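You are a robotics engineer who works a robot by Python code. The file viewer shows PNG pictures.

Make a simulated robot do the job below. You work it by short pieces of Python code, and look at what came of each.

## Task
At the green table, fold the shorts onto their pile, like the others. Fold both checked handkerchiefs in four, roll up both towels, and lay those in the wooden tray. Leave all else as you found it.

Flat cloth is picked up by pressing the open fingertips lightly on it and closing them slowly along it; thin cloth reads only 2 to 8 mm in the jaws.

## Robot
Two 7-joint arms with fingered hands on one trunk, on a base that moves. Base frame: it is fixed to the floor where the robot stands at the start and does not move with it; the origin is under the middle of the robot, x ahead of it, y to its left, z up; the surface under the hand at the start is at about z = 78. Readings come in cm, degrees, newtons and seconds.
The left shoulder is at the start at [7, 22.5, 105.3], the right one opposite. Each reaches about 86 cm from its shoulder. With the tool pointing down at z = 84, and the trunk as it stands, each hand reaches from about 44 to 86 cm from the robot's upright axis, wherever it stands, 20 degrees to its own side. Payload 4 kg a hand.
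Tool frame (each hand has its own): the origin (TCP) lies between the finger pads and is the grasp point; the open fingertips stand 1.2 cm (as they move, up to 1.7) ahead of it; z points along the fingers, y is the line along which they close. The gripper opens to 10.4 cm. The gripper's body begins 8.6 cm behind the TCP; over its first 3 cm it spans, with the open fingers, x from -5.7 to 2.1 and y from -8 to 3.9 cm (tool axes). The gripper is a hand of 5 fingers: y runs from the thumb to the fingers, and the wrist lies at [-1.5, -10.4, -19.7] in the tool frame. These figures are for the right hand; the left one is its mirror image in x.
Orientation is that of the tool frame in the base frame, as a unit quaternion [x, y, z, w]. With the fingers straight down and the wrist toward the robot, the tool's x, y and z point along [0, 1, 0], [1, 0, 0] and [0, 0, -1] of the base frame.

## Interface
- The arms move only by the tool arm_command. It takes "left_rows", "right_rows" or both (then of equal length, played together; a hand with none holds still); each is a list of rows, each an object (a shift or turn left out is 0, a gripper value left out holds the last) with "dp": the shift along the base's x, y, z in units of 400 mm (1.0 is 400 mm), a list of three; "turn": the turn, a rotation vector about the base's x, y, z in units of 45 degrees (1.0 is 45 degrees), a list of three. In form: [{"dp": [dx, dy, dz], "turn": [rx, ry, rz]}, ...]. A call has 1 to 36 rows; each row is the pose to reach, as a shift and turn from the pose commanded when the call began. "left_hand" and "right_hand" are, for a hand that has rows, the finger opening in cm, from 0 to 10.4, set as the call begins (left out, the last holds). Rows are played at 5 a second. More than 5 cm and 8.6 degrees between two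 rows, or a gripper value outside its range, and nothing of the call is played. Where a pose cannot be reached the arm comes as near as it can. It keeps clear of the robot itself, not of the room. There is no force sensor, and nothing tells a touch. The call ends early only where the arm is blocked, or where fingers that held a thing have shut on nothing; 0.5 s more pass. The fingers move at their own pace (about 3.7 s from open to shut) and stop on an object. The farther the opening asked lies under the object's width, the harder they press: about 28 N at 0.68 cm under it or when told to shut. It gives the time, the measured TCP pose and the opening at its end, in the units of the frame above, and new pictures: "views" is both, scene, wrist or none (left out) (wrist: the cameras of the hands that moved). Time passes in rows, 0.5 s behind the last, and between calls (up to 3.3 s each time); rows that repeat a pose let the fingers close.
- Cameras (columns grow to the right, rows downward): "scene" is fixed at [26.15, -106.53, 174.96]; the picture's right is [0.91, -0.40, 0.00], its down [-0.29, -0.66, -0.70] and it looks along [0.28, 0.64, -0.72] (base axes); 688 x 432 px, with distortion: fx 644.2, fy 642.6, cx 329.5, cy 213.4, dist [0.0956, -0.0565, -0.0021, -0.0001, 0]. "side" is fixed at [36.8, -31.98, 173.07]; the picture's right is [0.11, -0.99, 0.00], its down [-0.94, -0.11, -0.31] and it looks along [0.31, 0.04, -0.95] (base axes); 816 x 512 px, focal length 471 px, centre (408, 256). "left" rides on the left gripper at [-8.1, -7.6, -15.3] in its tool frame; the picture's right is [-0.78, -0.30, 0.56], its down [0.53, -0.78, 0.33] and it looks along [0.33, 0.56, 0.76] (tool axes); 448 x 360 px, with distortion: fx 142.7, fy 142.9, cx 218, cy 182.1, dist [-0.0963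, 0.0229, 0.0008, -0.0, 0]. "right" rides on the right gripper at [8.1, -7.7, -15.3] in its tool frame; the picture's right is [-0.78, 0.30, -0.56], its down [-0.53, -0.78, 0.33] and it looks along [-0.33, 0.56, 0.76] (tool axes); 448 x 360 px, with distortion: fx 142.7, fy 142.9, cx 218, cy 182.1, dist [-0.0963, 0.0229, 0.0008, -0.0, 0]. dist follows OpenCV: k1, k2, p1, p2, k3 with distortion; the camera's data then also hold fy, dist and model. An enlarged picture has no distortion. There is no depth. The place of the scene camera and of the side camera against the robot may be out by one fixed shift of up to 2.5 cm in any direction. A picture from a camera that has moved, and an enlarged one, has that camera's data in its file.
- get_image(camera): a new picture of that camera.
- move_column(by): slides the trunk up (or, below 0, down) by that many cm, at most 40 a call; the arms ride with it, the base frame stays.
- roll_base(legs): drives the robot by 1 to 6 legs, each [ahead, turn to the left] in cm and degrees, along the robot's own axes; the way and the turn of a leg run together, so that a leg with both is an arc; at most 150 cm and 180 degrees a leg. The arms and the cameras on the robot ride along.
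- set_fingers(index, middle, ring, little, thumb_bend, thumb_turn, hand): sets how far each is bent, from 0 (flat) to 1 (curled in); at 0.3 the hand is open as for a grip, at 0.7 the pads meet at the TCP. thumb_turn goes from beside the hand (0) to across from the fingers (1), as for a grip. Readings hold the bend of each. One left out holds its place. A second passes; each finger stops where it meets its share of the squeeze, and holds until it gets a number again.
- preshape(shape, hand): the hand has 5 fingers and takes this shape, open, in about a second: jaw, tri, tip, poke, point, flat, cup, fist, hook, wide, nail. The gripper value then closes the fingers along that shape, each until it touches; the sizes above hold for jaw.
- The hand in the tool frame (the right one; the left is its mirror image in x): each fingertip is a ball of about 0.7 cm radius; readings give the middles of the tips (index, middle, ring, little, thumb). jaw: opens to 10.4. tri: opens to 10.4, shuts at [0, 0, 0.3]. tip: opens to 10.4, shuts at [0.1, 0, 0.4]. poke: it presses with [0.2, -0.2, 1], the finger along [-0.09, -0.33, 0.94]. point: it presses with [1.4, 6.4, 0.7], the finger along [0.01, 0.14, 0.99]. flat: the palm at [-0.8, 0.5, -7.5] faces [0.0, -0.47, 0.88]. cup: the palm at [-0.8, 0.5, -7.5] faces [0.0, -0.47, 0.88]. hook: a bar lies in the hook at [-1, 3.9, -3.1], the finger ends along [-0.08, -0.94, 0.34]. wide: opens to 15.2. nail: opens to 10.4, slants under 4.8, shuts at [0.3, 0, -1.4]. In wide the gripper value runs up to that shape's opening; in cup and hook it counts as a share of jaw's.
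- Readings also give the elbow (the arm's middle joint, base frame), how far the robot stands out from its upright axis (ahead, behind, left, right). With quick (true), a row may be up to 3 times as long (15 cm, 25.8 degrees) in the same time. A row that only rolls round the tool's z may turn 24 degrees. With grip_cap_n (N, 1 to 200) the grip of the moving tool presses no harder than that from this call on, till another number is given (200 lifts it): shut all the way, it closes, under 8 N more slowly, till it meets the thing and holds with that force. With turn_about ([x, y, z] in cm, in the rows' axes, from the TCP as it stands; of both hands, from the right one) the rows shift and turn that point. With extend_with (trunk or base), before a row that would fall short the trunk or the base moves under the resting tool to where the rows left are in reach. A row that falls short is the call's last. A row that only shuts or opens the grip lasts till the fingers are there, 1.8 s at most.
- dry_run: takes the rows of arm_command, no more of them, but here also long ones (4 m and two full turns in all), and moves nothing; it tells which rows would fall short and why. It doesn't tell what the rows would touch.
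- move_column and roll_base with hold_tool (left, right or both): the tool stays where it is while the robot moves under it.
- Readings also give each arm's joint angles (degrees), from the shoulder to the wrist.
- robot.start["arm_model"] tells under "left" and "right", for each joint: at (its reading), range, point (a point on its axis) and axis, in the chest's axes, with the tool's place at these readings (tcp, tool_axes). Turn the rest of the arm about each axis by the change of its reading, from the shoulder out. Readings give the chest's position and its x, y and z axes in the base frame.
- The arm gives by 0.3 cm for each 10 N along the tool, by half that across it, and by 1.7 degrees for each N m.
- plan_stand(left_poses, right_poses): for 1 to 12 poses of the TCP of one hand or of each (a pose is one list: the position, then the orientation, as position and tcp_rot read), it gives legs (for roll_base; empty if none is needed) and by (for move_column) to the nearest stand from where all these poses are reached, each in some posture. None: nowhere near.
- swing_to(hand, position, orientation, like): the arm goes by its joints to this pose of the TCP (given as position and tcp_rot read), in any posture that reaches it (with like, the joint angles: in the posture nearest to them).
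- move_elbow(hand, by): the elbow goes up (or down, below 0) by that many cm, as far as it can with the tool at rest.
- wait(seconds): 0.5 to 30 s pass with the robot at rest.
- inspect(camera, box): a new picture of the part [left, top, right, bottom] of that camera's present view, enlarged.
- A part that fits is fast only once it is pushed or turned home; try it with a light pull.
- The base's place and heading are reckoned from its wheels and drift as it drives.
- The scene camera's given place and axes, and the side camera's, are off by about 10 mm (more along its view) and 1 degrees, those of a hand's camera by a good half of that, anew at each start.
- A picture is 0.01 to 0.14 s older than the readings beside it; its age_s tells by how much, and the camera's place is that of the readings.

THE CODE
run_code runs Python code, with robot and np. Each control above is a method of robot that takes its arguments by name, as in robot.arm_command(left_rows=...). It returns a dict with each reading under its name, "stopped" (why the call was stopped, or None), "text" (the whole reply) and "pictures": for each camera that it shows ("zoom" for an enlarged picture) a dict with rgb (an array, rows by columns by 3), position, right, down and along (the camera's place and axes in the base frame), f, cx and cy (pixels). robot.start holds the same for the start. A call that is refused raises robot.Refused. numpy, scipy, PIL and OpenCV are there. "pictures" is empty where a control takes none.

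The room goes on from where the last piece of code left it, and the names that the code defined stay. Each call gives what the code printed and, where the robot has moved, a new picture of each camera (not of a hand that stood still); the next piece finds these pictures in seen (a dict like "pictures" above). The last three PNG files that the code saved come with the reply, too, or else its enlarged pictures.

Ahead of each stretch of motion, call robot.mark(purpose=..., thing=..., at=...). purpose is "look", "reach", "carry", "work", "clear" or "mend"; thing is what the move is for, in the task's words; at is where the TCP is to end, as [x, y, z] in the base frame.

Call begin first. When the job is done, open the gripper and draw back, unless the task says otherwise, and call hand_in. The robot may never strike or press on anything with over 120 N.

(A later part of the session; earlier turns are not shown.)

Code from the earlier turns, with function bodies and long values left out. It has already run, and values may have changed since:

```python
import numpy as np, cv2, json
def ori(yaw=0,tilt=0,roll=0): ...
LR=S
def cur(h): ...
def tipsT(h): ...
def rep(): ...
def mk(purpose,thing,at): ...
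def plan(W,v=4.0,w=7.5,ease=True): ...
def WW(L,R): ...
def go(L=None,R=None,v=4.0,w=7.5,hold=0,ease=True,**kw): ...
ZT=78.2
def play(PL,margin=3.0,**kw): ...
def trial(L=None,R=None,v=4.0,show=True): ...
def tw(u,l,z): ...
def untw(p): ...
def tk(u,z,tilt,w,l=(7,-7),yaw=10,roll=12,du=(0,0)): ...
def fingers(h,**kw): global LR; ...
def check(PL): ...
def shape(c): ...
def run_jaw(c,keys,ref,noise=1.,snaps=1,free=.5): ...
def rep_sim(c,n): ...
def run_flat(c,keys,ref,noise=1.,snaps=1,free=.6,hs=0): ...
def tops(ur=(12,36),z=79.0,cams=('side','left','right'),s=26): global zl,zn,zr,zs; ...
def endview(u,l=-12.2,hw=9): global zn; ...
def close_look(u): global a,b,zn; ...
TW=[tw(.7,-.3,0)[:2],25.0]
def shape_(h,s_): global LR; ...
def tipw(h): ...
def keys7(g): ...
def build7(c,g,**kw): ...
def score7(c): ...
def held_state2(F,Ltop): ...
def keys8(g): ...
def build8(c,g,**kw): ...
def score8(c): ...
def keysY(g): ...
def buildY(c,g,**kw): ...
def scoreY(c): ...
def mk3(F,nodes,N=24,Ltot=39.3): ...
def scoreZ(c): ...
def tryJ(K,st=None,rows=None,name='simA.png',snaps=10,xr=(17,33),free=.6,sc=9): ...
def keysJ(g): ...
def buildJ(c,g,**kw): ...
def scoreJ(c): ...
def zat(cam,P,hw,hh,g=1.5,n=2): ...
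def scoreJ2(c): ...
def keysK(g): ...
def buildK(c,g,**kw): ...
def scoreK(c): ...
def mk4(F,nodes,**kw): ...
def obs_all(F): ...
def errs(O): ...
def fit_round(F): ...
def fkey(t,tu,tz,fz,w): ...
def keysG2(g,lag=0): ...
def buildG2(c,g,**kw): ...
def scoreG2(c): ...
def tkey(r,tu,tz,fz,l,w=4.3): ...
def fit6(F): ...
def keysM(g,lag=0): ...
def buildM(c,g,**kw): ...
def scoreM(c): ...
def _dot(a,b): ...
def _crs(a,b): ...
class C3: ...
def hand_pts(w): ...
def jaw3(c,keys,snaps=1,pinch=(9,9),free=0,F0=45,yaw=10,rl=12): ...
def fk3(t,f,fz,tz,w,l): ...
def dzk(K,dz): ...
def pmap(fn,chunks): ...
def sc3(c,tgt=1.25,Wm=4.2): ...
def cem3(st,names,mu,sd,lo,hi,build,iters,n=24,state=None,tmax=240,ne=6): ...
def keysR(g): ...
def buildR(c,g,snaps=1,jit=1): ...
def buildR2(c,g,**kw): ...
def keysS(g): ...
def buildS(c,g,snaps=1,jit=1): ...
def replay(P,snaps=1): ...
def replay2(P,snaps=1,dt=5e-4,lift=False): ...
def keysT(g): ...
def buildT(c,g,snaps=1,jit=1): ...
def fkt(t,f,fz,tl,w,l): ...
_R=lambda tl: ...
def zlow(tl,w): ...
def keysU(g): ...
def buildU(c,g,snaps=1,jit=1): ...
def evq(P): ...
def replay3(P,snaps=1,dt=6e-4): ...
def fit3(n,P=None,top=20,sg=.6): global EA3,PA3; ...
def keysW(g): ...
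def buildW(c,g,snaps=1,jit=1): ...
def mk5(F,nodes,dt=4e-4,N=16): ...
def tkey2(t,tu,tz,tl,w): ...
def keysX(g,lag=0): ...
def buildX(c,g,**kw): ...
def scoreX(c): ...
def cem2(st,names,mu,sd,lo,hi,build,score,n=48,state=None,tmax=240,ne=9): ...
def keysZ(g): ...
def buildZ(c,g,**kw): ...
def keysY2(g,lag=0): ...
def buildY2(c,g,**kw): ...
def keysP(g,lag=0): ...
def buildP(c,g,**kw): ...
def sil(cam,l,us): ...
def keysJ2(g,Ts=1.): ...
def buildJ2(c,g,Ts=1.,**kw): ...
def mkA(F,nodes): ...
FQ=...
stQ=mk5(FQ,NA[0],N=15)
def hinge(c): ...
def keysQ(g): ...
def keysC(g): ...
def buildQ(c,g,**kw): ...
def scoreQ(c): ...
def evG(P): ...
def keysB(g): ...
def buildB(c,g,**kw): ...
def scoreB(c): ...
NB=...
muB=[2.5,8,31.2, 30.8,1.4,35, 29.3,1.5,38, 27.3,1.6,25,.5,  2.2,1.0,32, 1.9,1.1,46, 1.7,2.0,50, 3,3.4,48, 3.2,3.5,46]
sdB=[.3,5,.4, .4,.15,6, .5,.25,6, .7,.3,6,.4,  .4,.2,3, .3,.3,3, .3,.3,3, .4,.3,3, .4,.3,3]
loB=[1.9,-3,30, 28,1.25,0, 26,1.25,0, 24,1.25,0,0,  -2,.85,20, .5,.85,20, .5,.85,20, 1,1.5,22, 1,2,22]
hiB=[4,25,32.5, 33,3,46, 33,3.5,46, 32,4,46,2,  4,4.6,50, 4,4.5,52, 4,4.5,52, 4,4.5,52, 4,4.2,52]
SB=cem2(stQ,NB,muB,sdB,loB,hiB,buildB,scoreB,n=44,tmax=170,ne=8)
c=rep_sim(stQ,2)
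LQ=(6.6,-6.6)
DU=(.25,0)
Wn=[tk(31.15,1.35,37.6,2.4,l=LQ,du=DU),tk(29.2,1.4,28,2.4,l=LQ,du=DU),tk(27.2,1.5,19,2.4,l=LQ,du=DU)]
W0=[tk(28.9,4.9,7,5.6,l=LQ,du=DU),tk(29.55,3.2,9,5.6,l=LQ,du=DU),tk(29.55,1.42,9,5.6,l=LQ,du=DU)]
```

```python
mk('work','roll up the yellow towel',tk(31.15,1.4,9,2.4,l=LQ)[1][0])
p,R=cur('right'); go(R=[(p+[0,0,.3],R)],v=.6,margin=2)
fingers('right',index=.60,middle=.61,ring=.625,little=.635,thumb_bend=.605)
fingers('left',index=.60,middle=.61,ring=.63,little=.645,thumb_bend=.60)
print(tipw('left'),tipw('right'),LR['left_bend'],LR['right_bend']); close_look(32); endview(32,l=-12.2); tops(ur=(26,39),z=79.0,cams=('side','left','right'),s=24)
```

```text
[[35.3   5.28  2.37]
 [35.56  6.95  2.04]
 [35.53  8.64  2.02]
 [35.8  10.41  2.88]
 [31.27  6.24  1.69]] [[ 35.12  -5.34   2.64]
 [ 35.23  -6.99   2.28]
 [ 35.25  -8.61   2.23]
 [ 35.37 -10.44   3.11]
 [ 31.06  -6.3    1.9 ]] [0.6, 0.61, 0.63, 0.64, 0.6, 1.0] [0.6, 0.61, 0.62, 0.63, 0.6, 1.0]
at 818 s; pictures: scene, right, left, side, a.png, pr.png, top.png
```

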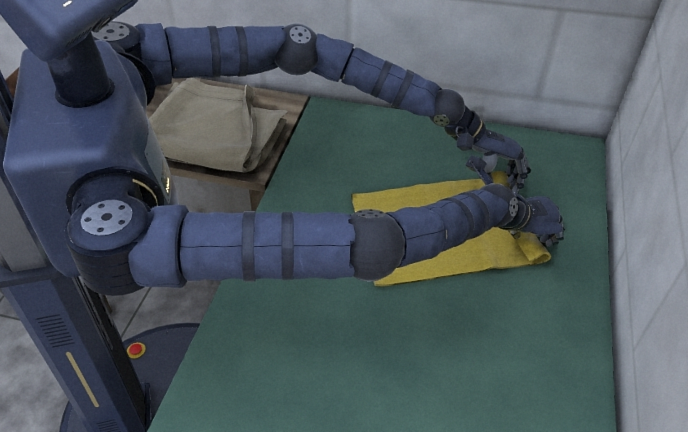

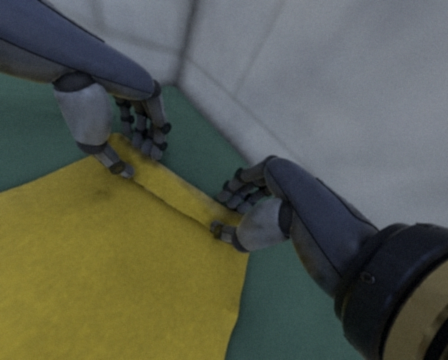

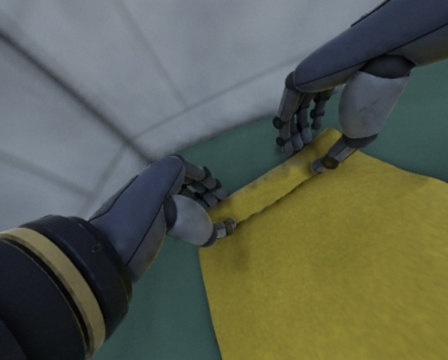

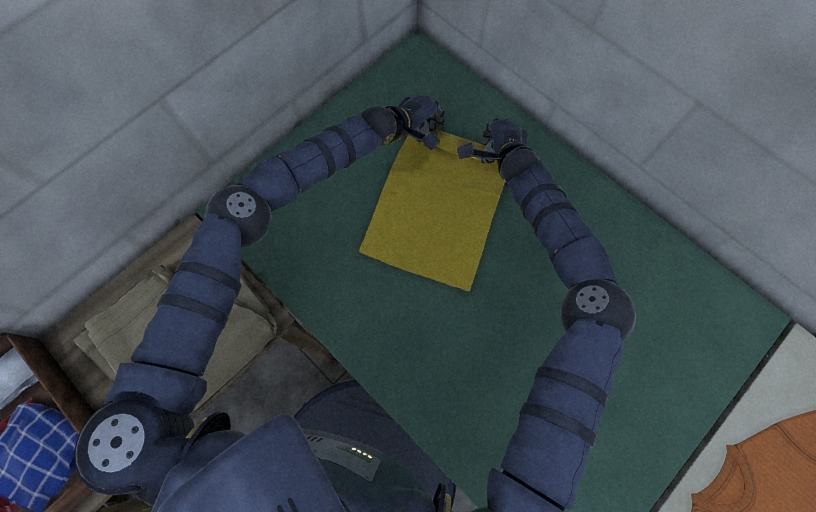

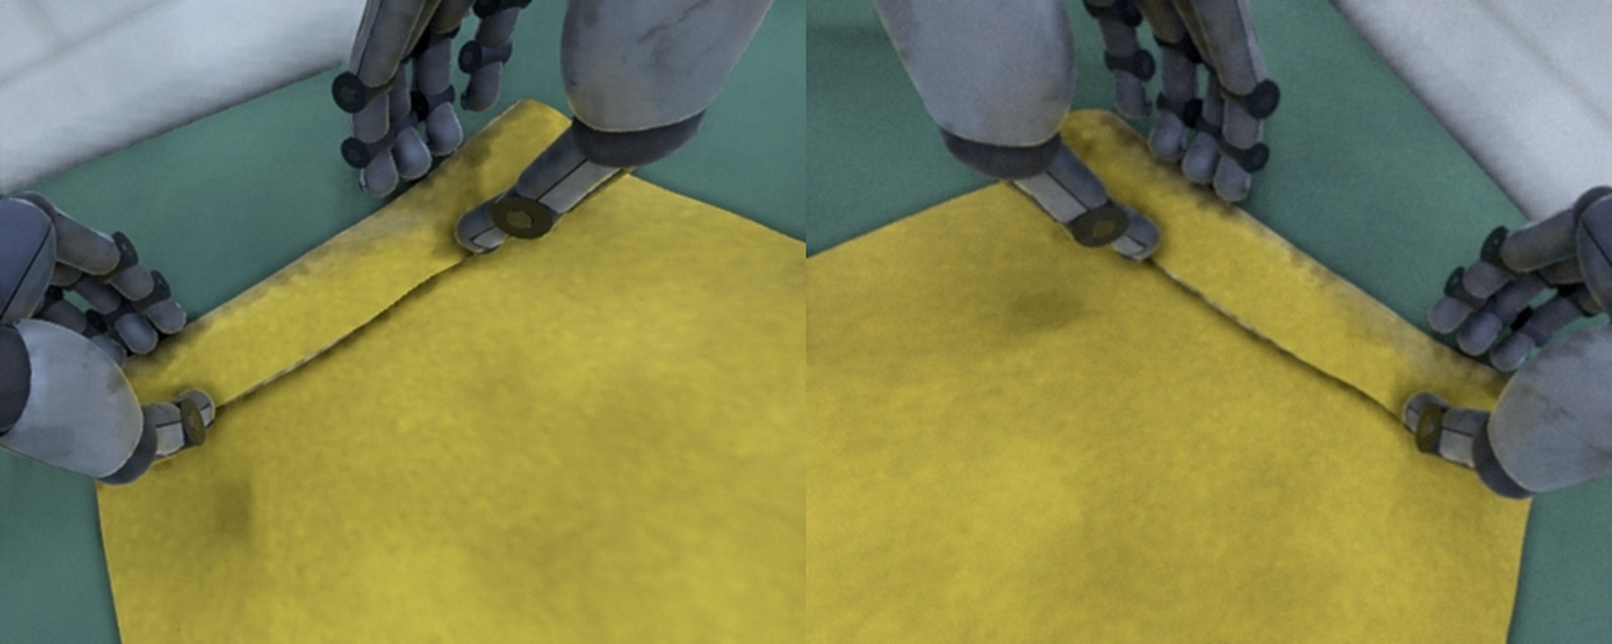

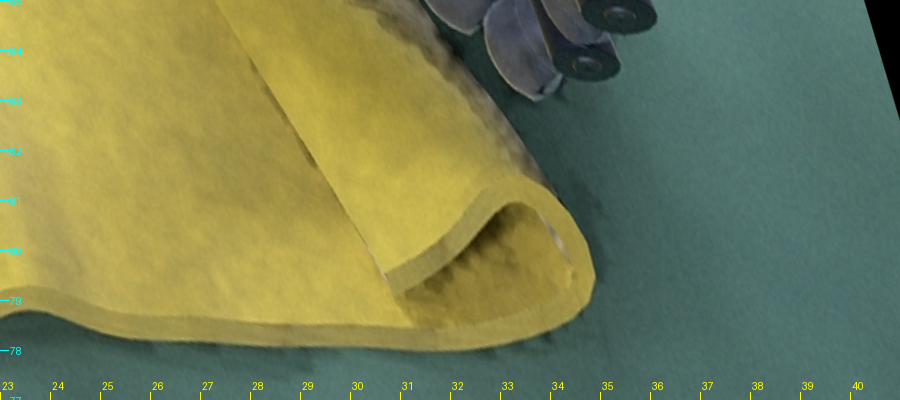

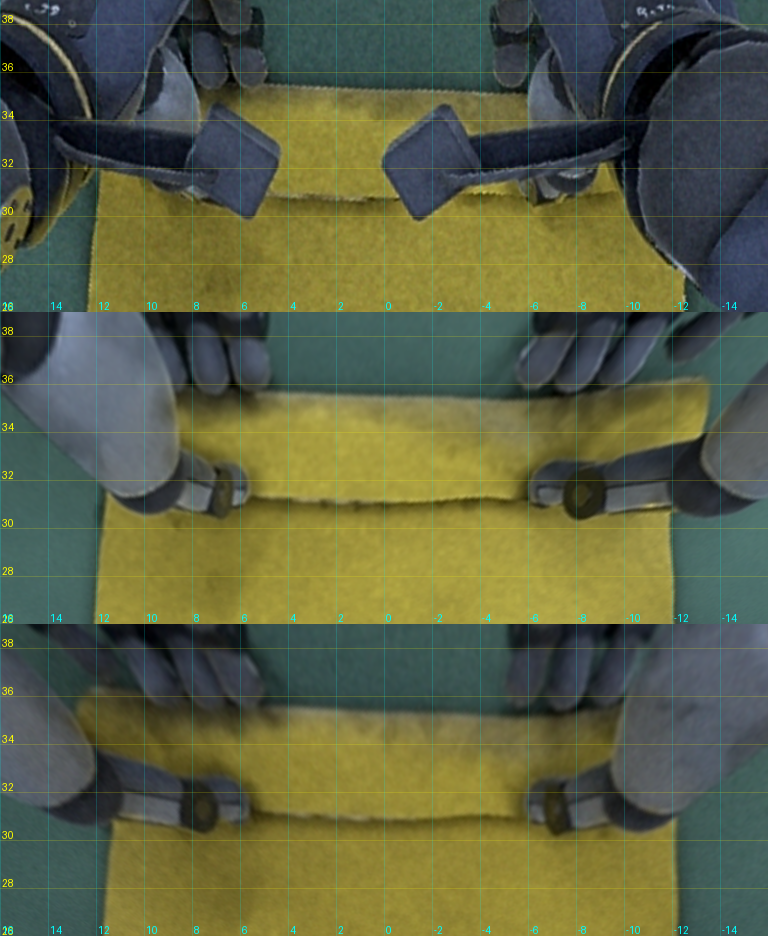

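```python
NM=[(31,.72),(32.45,1.5),(33.95,2.25),(35.3,1.3),(34.05,.225)]
stM=mk5(FQ,NM,N=14); stM.tf=stM.tf+stM.kf*np.sign(stM.tf)*.7*(np.abs(stM.tf)>.3); stM.run(.8,None,1); stM.log=[]; stM.x00=stM.x[:,0].real.copy()
print(np.round(np.array(shape(stM))[[0,2,3,4]],1))
def keysB(g):
    o=np.ones_like(np.atleast_1d(g['w1'])*1.); w=g['w1']
    return [tkey2(0,29.7*o,3.3*o,g['T0'],5.3*o),tkey2(.2,29.7*o,1.33*o,g['T0'],5.3*o),tkey2(.8,g['tu1'],1.33*o,g['T0'],w),tkey2(1.25,g['tu2'],g['tz2'],g['T2'],w),
            tkey2(1.7,g['tu3'],g['tz3'],g['T3'],w),tkey2(2.15,g['tu4'],g['tz4'],g['T4'],w+g['dw']),tkey2(2.4,g['tu4']-.3,g['tz4']+2,g['T4'],w+g['dw'])]
muB=[2.2,-1,30.6, 30.5,1.35,33, 28.7,1.4,28, 26.9,1.5,19,.2,  2.2,1.0,32, 1.9,1.0,47, 1.8,2.1,50, 3.2,3.5,48, 3.2,3.6,42]
sdB=[.3,3,.4, .4,.1,6, .5,.2,6, .7,.3,6,.2,  .4,.2,3, .3,.3,3, .3,.3,3, .4,.3,3, .4,.3,3]
loB=[1.6,-6,29.7, 28,1.28,0, 26,1.28,0, 24,1.28,0,0,  -2,.85,20, .5,.85,20, .5,.85,20, 1,1.5,22, 1,2,22]
hiB=[4,4,32.5, 33,3,46, 33,3.5,46, 32,4,46,.5,  4,4.6,50, 4,4.5,52, 4,4.5,52, 4,4.5,52, 4,4.2,52]
SB=cem2(stM,NB,muB,sdB,loB,hiB,buildB,scoreB,n=44,tmax=130,ne=8)
c=rep_sim(stM,2); buildB(c,dict(zip(NB,SB['mu'])),snaps=6); print(scoreB(c).round(2),c.mid2[[0,2,3,4]].round(1),c.hm.round()); c.draw('simA.png',xr=(22,38),h=6,sc=8)
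```

```text
[[189.5 203.3 195.7 205.2 207.5 204.8]
 [ 30.8  30.8  30.8  30.9  30.8  30.8]
 [ 35.9  35.7  35.8  35.6  35.6  35.6]
 [  1.4   2.2   1.8   2.2   2.3   2.2]]
-1.31/-0.78/-1.54 -1.29/-0.82/-1.46 -1.17/-0.55/-1.59 -1.05/-0.52/-1.39 -0.65/-0.50/-1.21 -1.29/-0.47/-1.20 -0.74/-0.38/-1.16 -0.74/-0.49/-1.26 -0.71/-0.57/-1.34 -0.97/-0.40/-1.22 -0.77/-0.34/-1.12 -1.01/-0.33/-1.11 -0.59/-0.57/-1.11 -0.76/-0.38/-1.13 -0.93/-0.35/-1.07 -0.86/-0.63/-1.11 -0.64/-0.39/-1.13 -0.99/-0.26/-1.05 -1.39/-0.18/-0.97 -1.01/-0.52/-1.22 
{'w1': 2.41, 'T0': -0.74, 'tu1': 31.14, 'tu2': 30.36, 'tz2': 1.32, 'T2': 35.06, 'tu3': 28.26, 'tz3': 1.38, 'T3': 24.14, 'tu4': 25.6, 'tz4': 1.48, 'T4': 19.89, 'dw': 0.4, 'u0': 2.63, 'z0': 1.29, 's0': 34.33, 'd1': 1.9, 'z1': 1.09, 's1': 43.15, 'd2': 1.9, 'z2': 2.17, 's2': 43.79, 'd3': 2.84, 'z3': 3.69, 's3': 49.09, 'd4': 2.81, 'z4': 3.27, 's4': 45.97}
[-2.16 -0.24 -2.09 -0.21  0.28 -1.8  -2.3  -0.17 -2.5  -1.92 -2.57  0.81] [[184.  359.6 184.2 359.6 359.6 220.4 180.2 359.6 180.9 186.5 180.3 360.7]
 [ 30.7  28.1  30.   28.   28.5  30.2  30.6  27.8  25.5  30.   24.9  26.9]
 [ 35.9  31.7  35.1  31.7  32.3  34.4  35.9  31.4  32.5  34.9  31.7  31.3]
 [  1.1   2.5   1.3   2.5   2.6   1.9   0.9   2.5   1.4   1.6   2.1   2.9]] [155. 110. 150. 114. 112. 123. 164. 108. 147. 138. 100. 112.]
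at 818 s; pictures: simA.png
```

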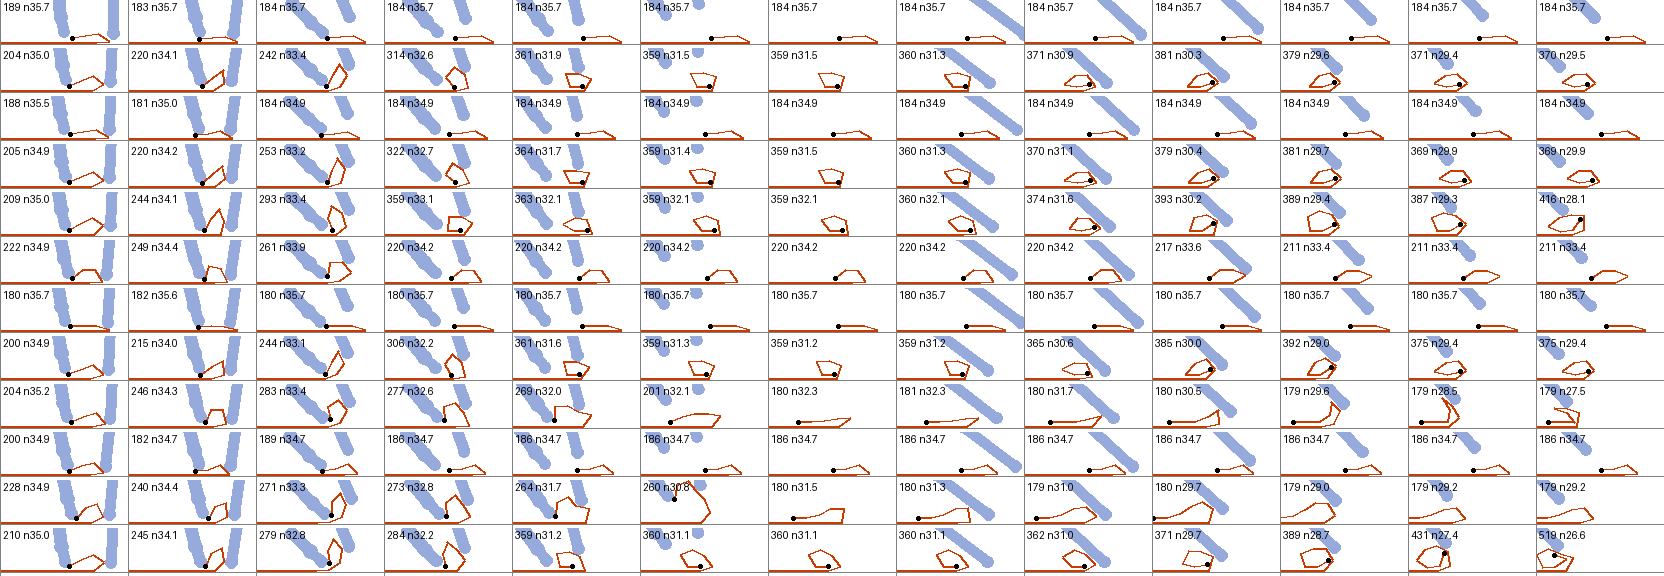

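```python
mk('mend','roll up the yellow towel',tk(29.75,1.35,-3,5.3,l=LQ)[1][0])
pL,RL_=cur('left'); pR,RR_=cur('right')
W1=[tk(29.72,1.9,5,5.3,l=LQ,du=DU),tk(29.75,1.42,-3,5.3,l=LQ,du=DU)]
PLn=plan(WW([(pL+[0,0,.35],RL_)]+[w[0] for w in W1],[(pR+[0,0,.25],RR_)]+[w[1] for w in W1]),[.08,.3,.4],3.5,True); print(len(PLn['left'])); check(PLn)
play(PLn,lh=5.3,rh=5.3,margin=2)
rep(); print(tipw('left'),tipw('right'),LR['left_bend'],LR['right_bend']); close_look(32)
```

```text
9
left step 0.4 cm 3.5 deg [  81.    5. -104.   32.  104.  -39.   14.] [ 51.  35. 105.] (np.float64(14.2), 'wrist/green', 8)
right step 0.4 cm 3.5 deg [  83.    5. -107.   25.  107.  -40.   13.] [ 73.  -6. 106.] (np.float64(14.8), 'wrist/green', 0)
Traceback (most recent call last):
  File "code496", line 5, in <module>
    play(PLn,lh=5.3,rh=5.3,margin=2)
    ~~~~^^^^^^^^^^^^^^^^^^^^^^^^^^^^
  File "code71", line 30, in play
    r=_play(PL,**kw)
  File "code27", line 14, in play
    if not t.startswith('every row is in reach'): raise Halt('dry run (%d rows): '%(b-a)+t)
                                                  ^^^^^^^^^^^^^^^^^^^^^^^^^^^^^^^^^^^^^^^^^
Halt: dry run (9 rows): left hand would fall short: row 8, 9 (row 8: the arm is stretched; short by 0.3 cm and 2.0 degrees; no clear posture reaches the last pose from here; it does with the base 10.0 cm ahead and 0.0 to the left; it does with the tool turned by [-12.0, -27.0, 6.0] degrees about the base axes; with extend_with the robot looks for a place from which the rows are in reach)
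left fingertips at the last pose, as now bent (base frame): [[96.8, -33.7, 79.5], [97.4, -32.2, 79.1], [97.9, -30.6, 79.2], [98.7, -29.0, 80.0], [93.1, -31.6, 79.7]]
right fingertips at the last pose, as now bent (base frame): [[94.2, -43.5, 79.5], [93.9, -45.2, 79.1], [93.7, -46.8, 79.2], [93.7, -48.6, 80.0], [90.0, -43.7, 79.6]]
at 818 s; pictures: scene, side
```

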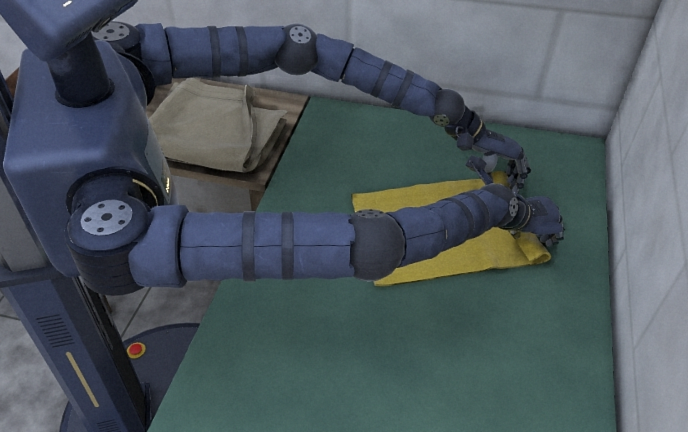

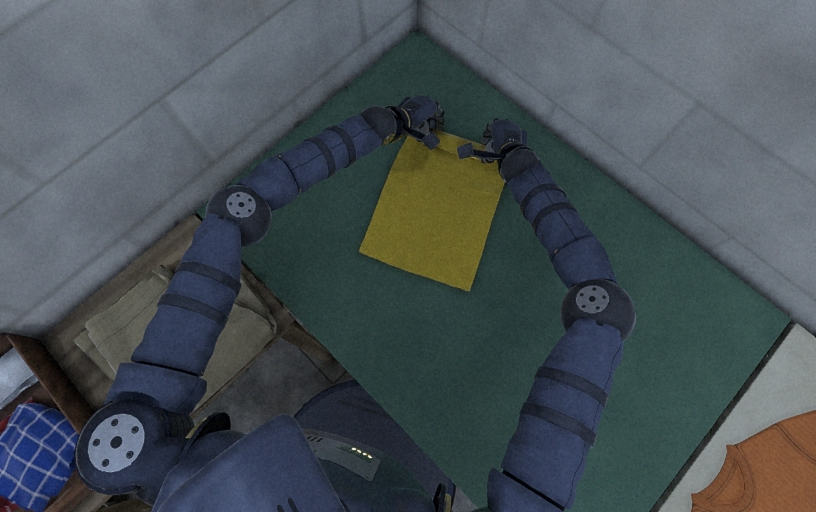

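```python
def jp(h,u,z,tilt,l=None,yaw=10,roll=12):
    "pose by the thumb tip as now bent"
    p,R=cur(h); off=R.T@(tipsT(h)[4]-p); sg=-1 if h=='left' else 1; Rn=ori(TW[1]+sg*yaw,tilt,sg*roll)
    l=untw(tipsT(h)[4])[1] if l is None else l
    return (tw(u,l,ZT+z)-Rn@off,Rn)
def tips_at(h,P):
    p,R=cur(h); return np.array([untw(P[0]+P[1]@(R.T@(q-p)))-[0,0,ZT] for q in tipsT(h)]).round(2)
for h in ('right','left'): fingers(h,index=.41,middle=.42,ring=.44,little=.45,thumb_bend=.56)
print(tipw('left'),tipw('right'))
for t in (-1,-2):
    PL_,PR_=jp('left',30.05,1.33,t),jp('right',29.8,1.35,t); print(t,tips_at('left',PL_),tips_at('right',PR_)); trial([PL_],[PR_],v=.5)
```

```text
[[37.63  4.94  2.83]
 [37.84  6.66  2.34]
 [37.84  8.4   2.39]
 [37.61 10.04  3.24]
 [30.81  6.53  1.58]] [[ 37.34  -4.98   3.11]
 [ 37.64  -6.61   2.64]
 [ 37.55  -8.3    2.69]
 [ 37.57 -10.04   3.48]
 [ 30.46  -6.5    1.85]]
-1 [[36.91  4.65  1.28]
 [37.1   6.38  0.81]
 [37.18  8.12  0.91]
 [37.18  9.74  1.83]
 [30.05  6.53  1.33]] [[36.72 -4.69  1.3 ]
 [37.   -6.32  0.83]
 [36.99 -8.02  0.94]
 [37.23 -9.72  1.76]
 [29.8  -6.5   1.35]]
3 rows: every row is in reach
    left [ 80.  -7. -99.   5. 110. -43.  -3.] [ 54.  28. 105.] (np.float64(14.9), 'wrist/green', 0)
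    right [  85.    9. -110.   35.  103.  -36.   22.] [ 74.  -9. 107.] (np.float64(15.2), 'wrist/green', 0)
-2 [[36.91  4.63  1.16]
 [37.09  6.35  0.69]
 [37.18  8.1   0.8 ]
 [37.2   9.71  1.72]
 [30.05  6.53  1.33]] [[36.71 -4.67  1.18]
 [36.99 -6.3   0.71]
 [36.98 -7.99  0.83]
 [37.25 -9.69  1.64]
 [29.8  -6.5   1.35]]
3 rows: every row is in reach
    left [  80.   -4. -100.   12.  109.  -43.    1.] [ 53.  30. 105.] (np.float64(15.0), 'wrist/green', 0)
    right [  84.    8. -109.   32.  105.  -38.   19.] [ 74.  -8. 107.] (np.float64(15.2), 'wrist/green', 0)
at 820 s; pictures: scene, right, left, side
```

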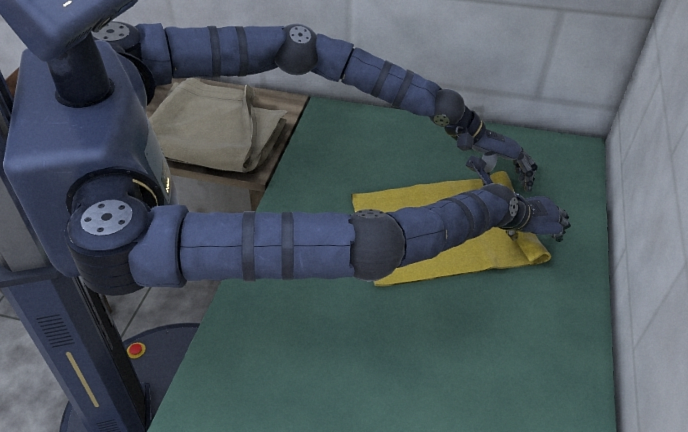

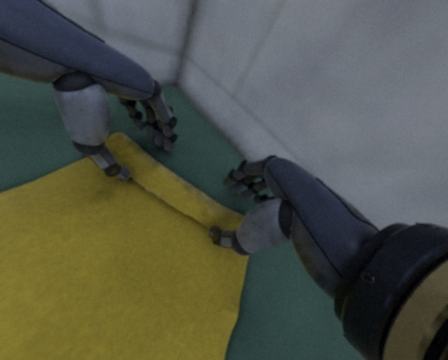

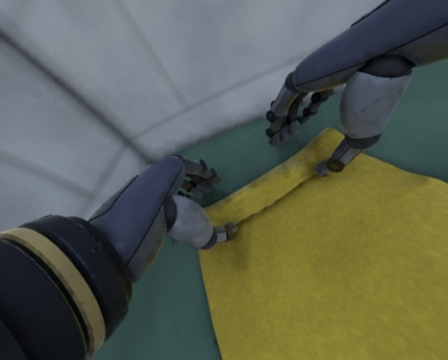

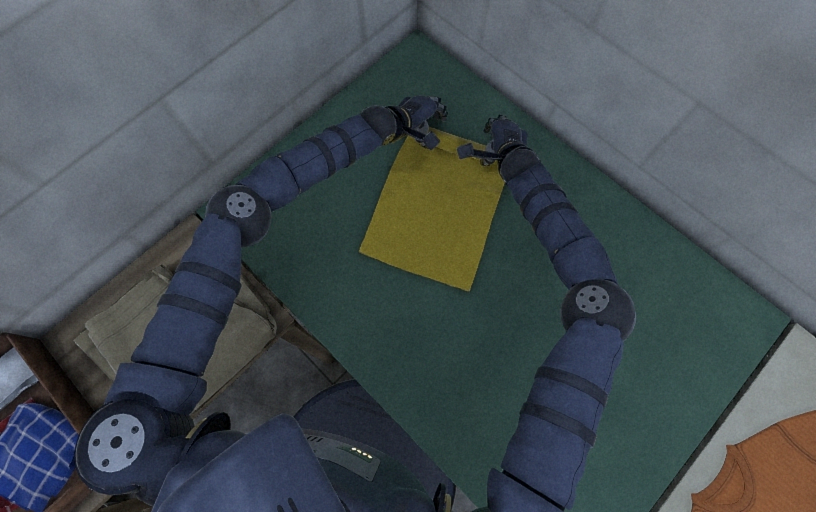

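```python
Lk=[jp('left',30.0,1.65,5),jp('left',29.95,1.33,-.3)]; Rk=[jp('right',29.8,1.75,5),jp('right',29.75,1.33,-.3)]
go(Lk,Rk,v=.4,w=3,margin=2)
rep(); print(tipw('left'),tipw('right')); close_look(32)
```

```text
left [93.77 35.44 79.86] ytr [ 15.3  -0.4 -12.2] err [ 0.05  0.05 -0.08] w 5.69 q [  80.   -4. -100.   12.  108.  -41.    2.] elb [ 53.  30. 105.]
right [98.86 24.36 79.8 ] ytr [35.2 -0.2 12. ] err [ 0.05  0.01 -0.15] w 5.69 q [  85.   10. -109.   36.  101.  -35.   24.] elb [ 74.  -9. 107.]
stand [ 26.83  -4.35  28.03 110.82] t 822.0 stopped: None
[[36.8   4.65  1.41]
 [36.98  6.37  0.93]
 [37.05  8.12  1.03]
 [37.51  9.66  2.03]
 [29.93  6.48  1.38]] [[36.68 -4.64  1.41]
 [36.96 -6.27  0.95]
 [36.93 -7.97  1.07]
 [37.16 -9.67  1.89]
 [29.75 -6.42  1.37]]
at 822 s; pictures: scene, right, left, side, a.png, pr.png
```

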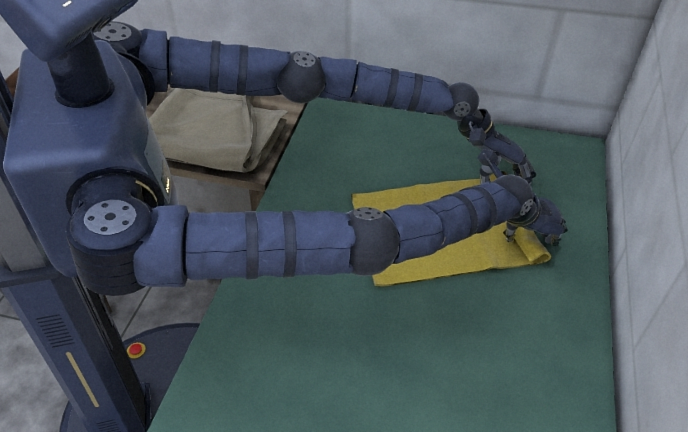

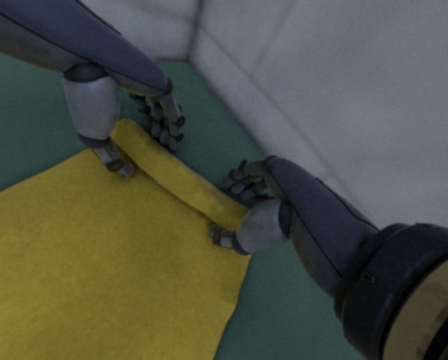

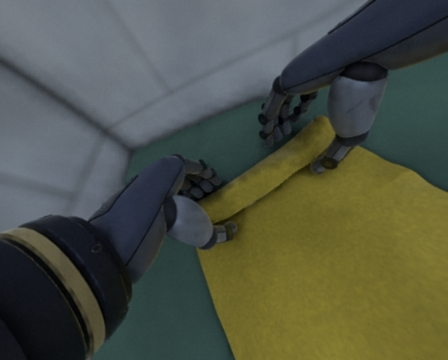

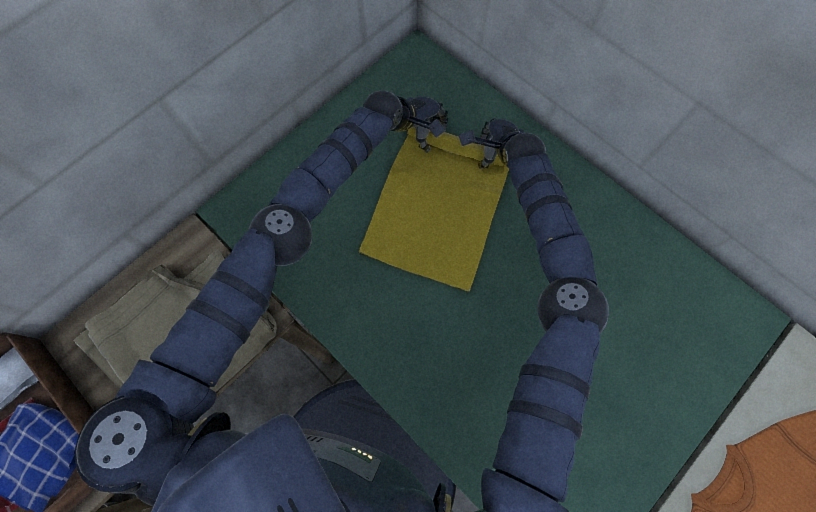

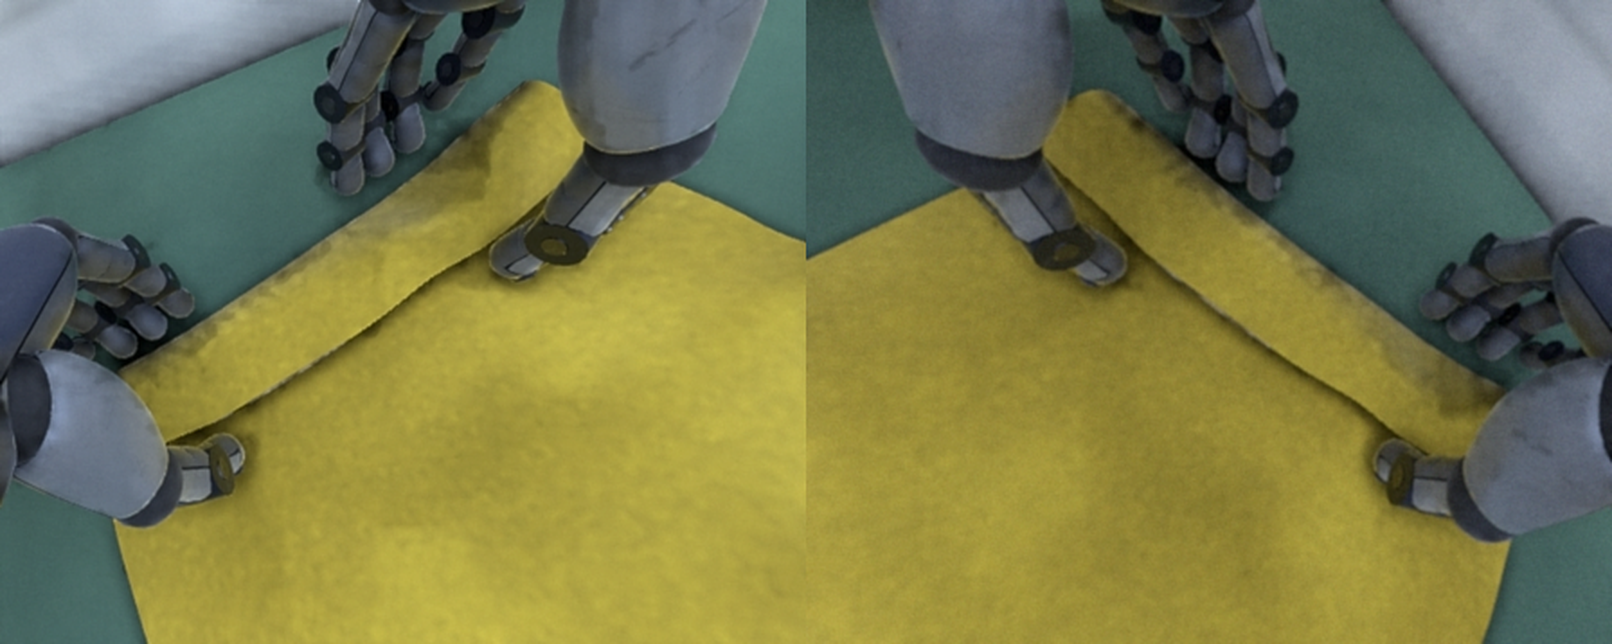

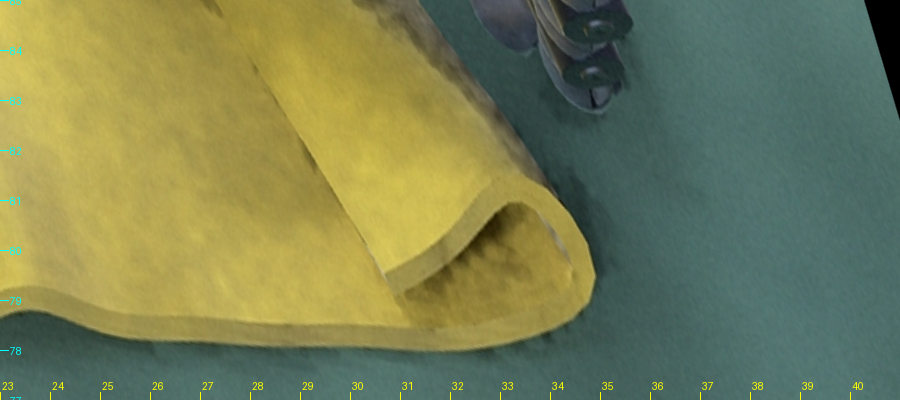

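```python
mk('work','roll up the yellow towel',cur('right')[0])
go([(cur('left')[0]+[0,0,-.12],cur('left')[1])],[(cur('right')[0]+[0,0,-.1],cur('right')[1])],v=.4,margin=2)
fingers('right',index=.565,middle=.585,ring=.605,little=.61,thumb_bend=.64)
fingers('left',index=.56,middle=.58,ring=.605,little=.635,thumb_bend=.65)
print(tipw('left'),tipw('right'),LR['left_bend'],LR['right_bend']); close_look(32); tops(ur=(26,39),z=79.0,cams=('side','left','right'),s=24)
```

```text
[[34.93  5.02  1.21]
 [35.09  6.66  0.79]
 [35.17  8.33  0.93]
 [35.41 10.15  1.8 ]
 [31.12  6.11  1.24]] [[ 34.96  -5.06   1.23]
 [ 34.88  -6.72   0.79]
 [ 34.98  -8.51   0.9 ]
 [ 35.41 -10.12   1.8 ]
 [ 30.85  -6.17   1.17]] [0.56, 0.57, 0.6, 0.62, 0.65, 1.0] [0.56, 0.57, 0.6, 0.61, 0.64, 1.0]
at 825 s; pictures: scene, right, left, side, a.png, pr.png, top.png
```

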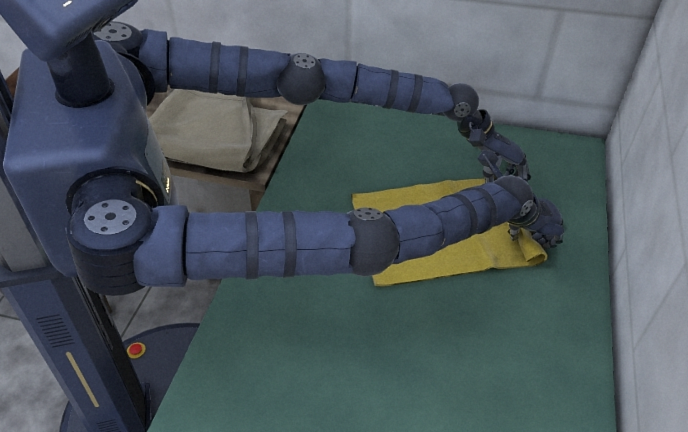

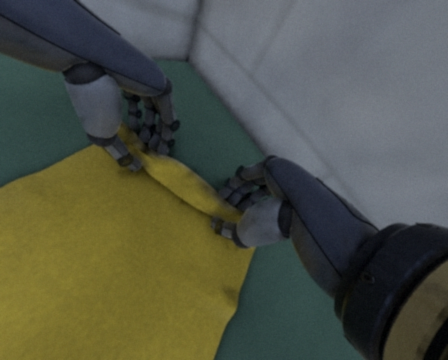

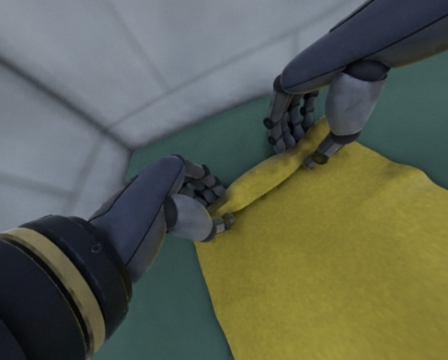

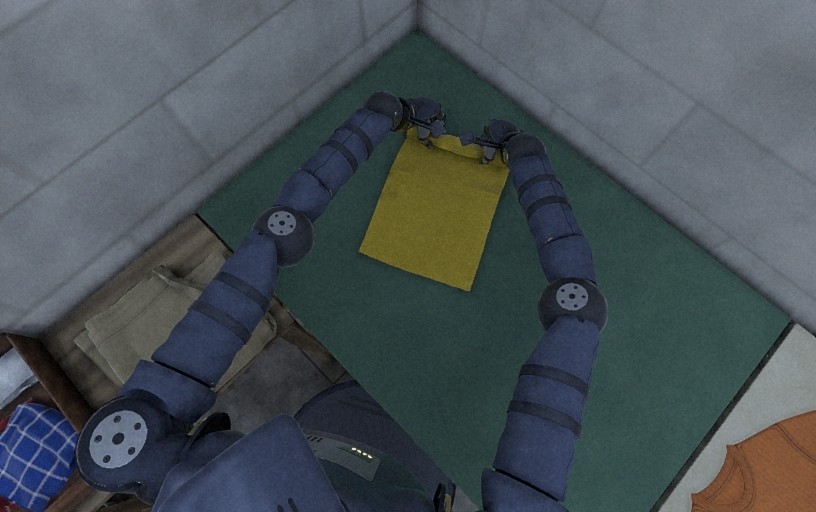

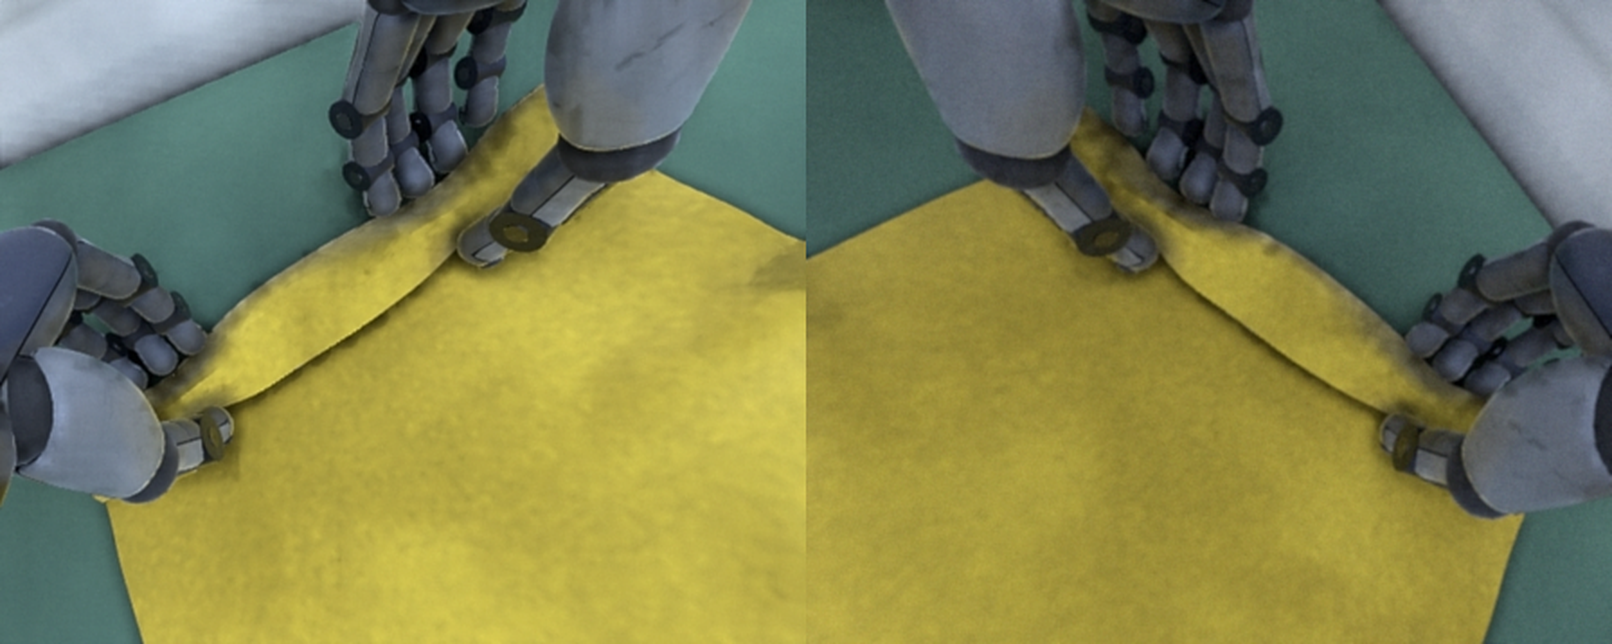

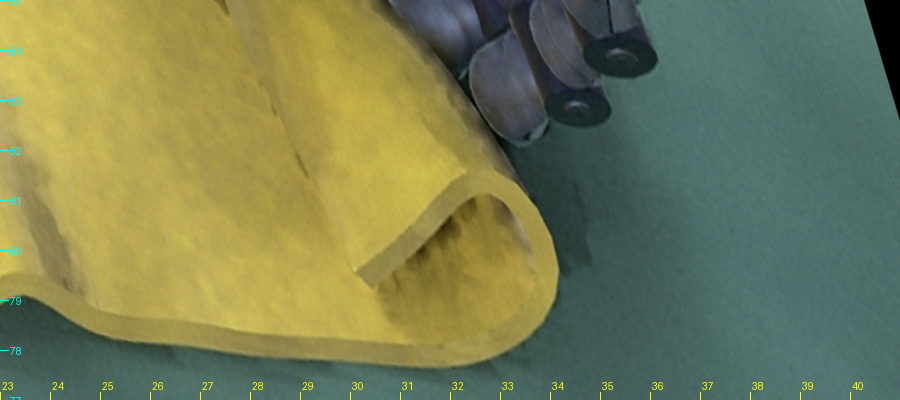

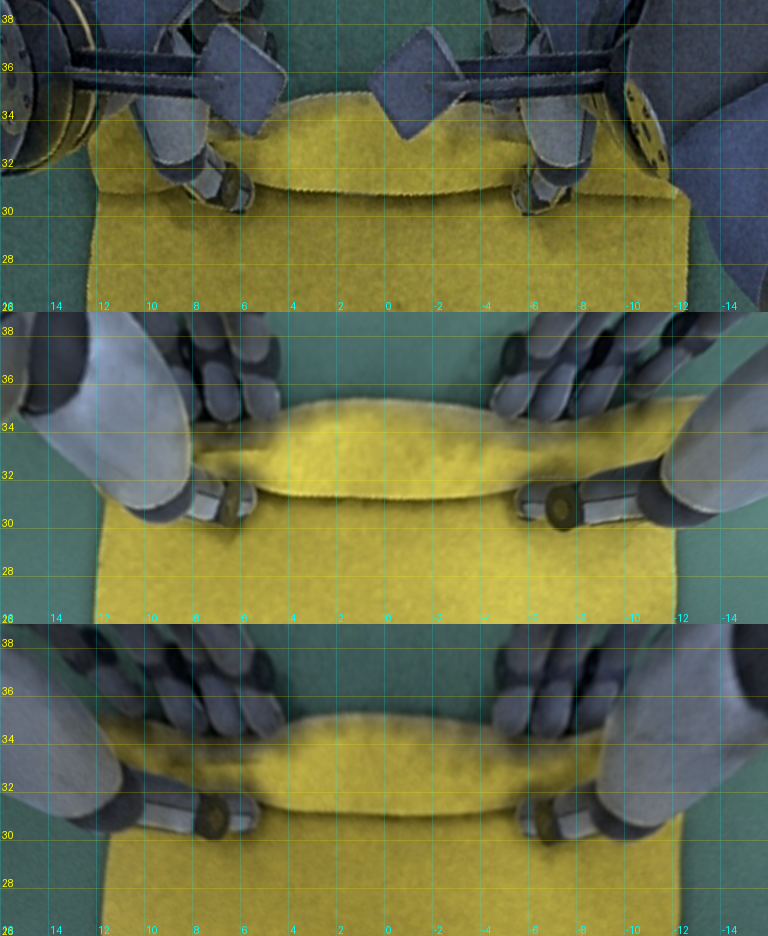

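```python
FQ2=np.array([[2.15,.7,1.1,.5,.35,1,9],[2.3,1.,.8,.45,.4,1,9],[2.2,.75,1.3,.2,.45,.5,9],[2.3,.6,1.1,.25,.45,0,1.2],[2.2,.85,.9,.7,.45,1,9],[2.4,.9,1.0,.45,.4,1,.8]])
stG=mk5(FQ2,NM,N=14); stG.tf=stG.tf+stG.kf*np.sign(stG.tf)*.7*(np.abs(stG.tf)>.3); stG.run(.5,None,1)
run_jaw(stG,[(0,36.8,.9,1.25,5.5),(.9,34.95,.92,1.22,2.55),(1.1,34.95,.92,1.22,2.55)],0,noise=0,free=0); print(np.round(np.array(shape(stG))[[0,2,3,4]],1)); stG.x00=stG.x[:,0].real.copy()
def keysB(g):
    o=np.ones_like(np.atleast_1d(g['w1'])*1.); w=g['w1']
    return [(0,34.95*o,.92*o,1.22*o,2.55*o),tkey2(.25,g['tu1'],1.28*o,g['T0'],2.55*o),tkey2(.5,g['tu1']+g['dt1'],1.28*o,g['T0'],w),tkey2(.95,g['tu2'],g['tz2'],g['T2'],w),
            tkey2(1.4,g['tu3'],g['tz3'],g['T3'],w),tkey2(1.85,g['tu4'],g['tz4'],g['T4'],w),tkey2(2.1,g['tu4']-.3,g['tz4']+2,g['T4'],w)]
def buildB(c,g,**kw):
    n=kw.pop('noise',1.); c.capold=None; K=keysB(g); run_jaw(c,K,0,noise=n*.5,free=.3,**kw); f1=c.fmax.copy(); c.mid2=np.array(shape(c)); c.hm=hinge(c).max(1); c.capold=None
    run_flat(c,keysZ(g),c.mid2[3],noise=n*.7,free=0,**kw); c.fmax=np.maximum(c.fmax,f1)
NB=['w1','T0','tu1','dt1','tu2','tz2','T2','tu3','tz3','T3','tu4','tz4','T4','u0','z0','s0','d1','z1','s1','d2','z2','s2','d3','z3','s3','d4','z4','s4']
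muB=[2.3,8,30.6,0, 30.2,1.33,33, 28.3,1.4,26, 26.2,1.5,20,  2.3,1.1,33, 1.9,1.05,45, 1.9,2.1,47, 3.0,3.6,48, 3.0,3.4,44]
sdB=[.3,5,.3,.2, .4,.08,5, .5,.15,5, .6,.25,5,  .3,.15,3, .3,.2,3, .3,.3,3, .3,.3,3, .3,.3,3]
loB=[1.5,-4,29.5,-.6, 28,1.28,0, 26,1.28,0, 24,1.28,0,  -2,.85,20, .5,.85,20, .5,.85,20, 1,1.5,22, 1,2,22]
hiB=[2.55,25,32,.6, 33,3,46, 33,3.5,46, 32,4,46,  4,4.6,50, 4,4.5,52, 4,4.5,52, 4,4.5,52, 4,4.2,52]
stG.log=[]
SB=cem2(stG,NB,muB,sdB,loB,hiB,buildB,scoreB,n=40,tmax=100,ne=8)
c=rep_sim(stG,2); buildB(c,dict(zip(NB,SB['mu'])),snaps=7); print(scoreB(c).round(2),c.mid2[[0,2,3,4]].round(1),c.hm.round()); c.draw('simA.png',xr=(22,38),h=6,sc=7)
```

```text
[[229.4 236.5 244.1 245.  237.1 229.2]
 [ 31.3  31.3  31.4  31.3  31.3  31.2]
 [ 34.3  34.4  34.4  34.4  34.4  34.4]
 [  3.1   3.2   3.2   3.1   3.4   3.1]]
-0.88/-0.32/-0.75 -0.84/-0.11/-0.67 -0.29/0.11/-0.72 -0.29/-0.26/-0.79 -0.30/-0.13/-0.62 -0.30/-0.11/-0.48 -0.28/-0.02/-0.49 -0.36/-0.07/-0.45 -0.28/-0.18/-0.54 -0.26/-0.01/-0.46 -0.25/0.14/-0.40 -0.49/-0.03/-0.44 0.14/0.14/-0.38 -0.09/0.12/-0.28 -0.04/0.16/-0.28 -0.42/0.14/-0.28 -0.03/0.41/-0.25 
{'w1': 2.44, 'T0': 16.91, 'tu1': 30.65, 'dt1': 0.39, 'tu2': 30.86, 'tz2': 1.32, 'T2': 41.31, 'tu3': 28.34, 'tz3': 1.35, 'T3': 19.89, 'tu4': 25.87, 'tz4': 1.63, 'T4': 22.56, 'u0': 2.93, 'z0': 0.97, 's0': 30.58, 'd1': 1.8, 'z1': 0.94, 's1': 49.57, 'd2': 1.65, 'z2': 2.17, 's2': 46.37, 'd3': 2.9, 'z3': 3.84, 's3': 50.37, 'd4': 3.16, 'z4': 3.02, 's4': 46.29}
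[-0.05 -0.08 -2.46  1.06  1.11  1.1   0.08 -0.15 -2.43  1.11  1.11  1.08] [[359.5 361.6 180.4 359.6 359.4 360.  359.4 349.4 180.1 359.7 359.3 360.1]
 [ 28.7  29.1  24.9  28.5  29.2  29.3  28.9  29.5  24.5  28.4  29.7  28.7]
 [ 32.3  32.7  31.8  31.9  32.8  32.8  32.4  32.9  31.8  31.8  33.2  32.3]
 [  2.5   2.5   2.1   2.9   2.4   2.5   2.5   2.8   2.    2.9   2.5   2.6]] [106. 108.  93.  88. 110. 100. 101. 103. 106.  92. 103. 105.]
at 825 s; pictures: simA.png
```

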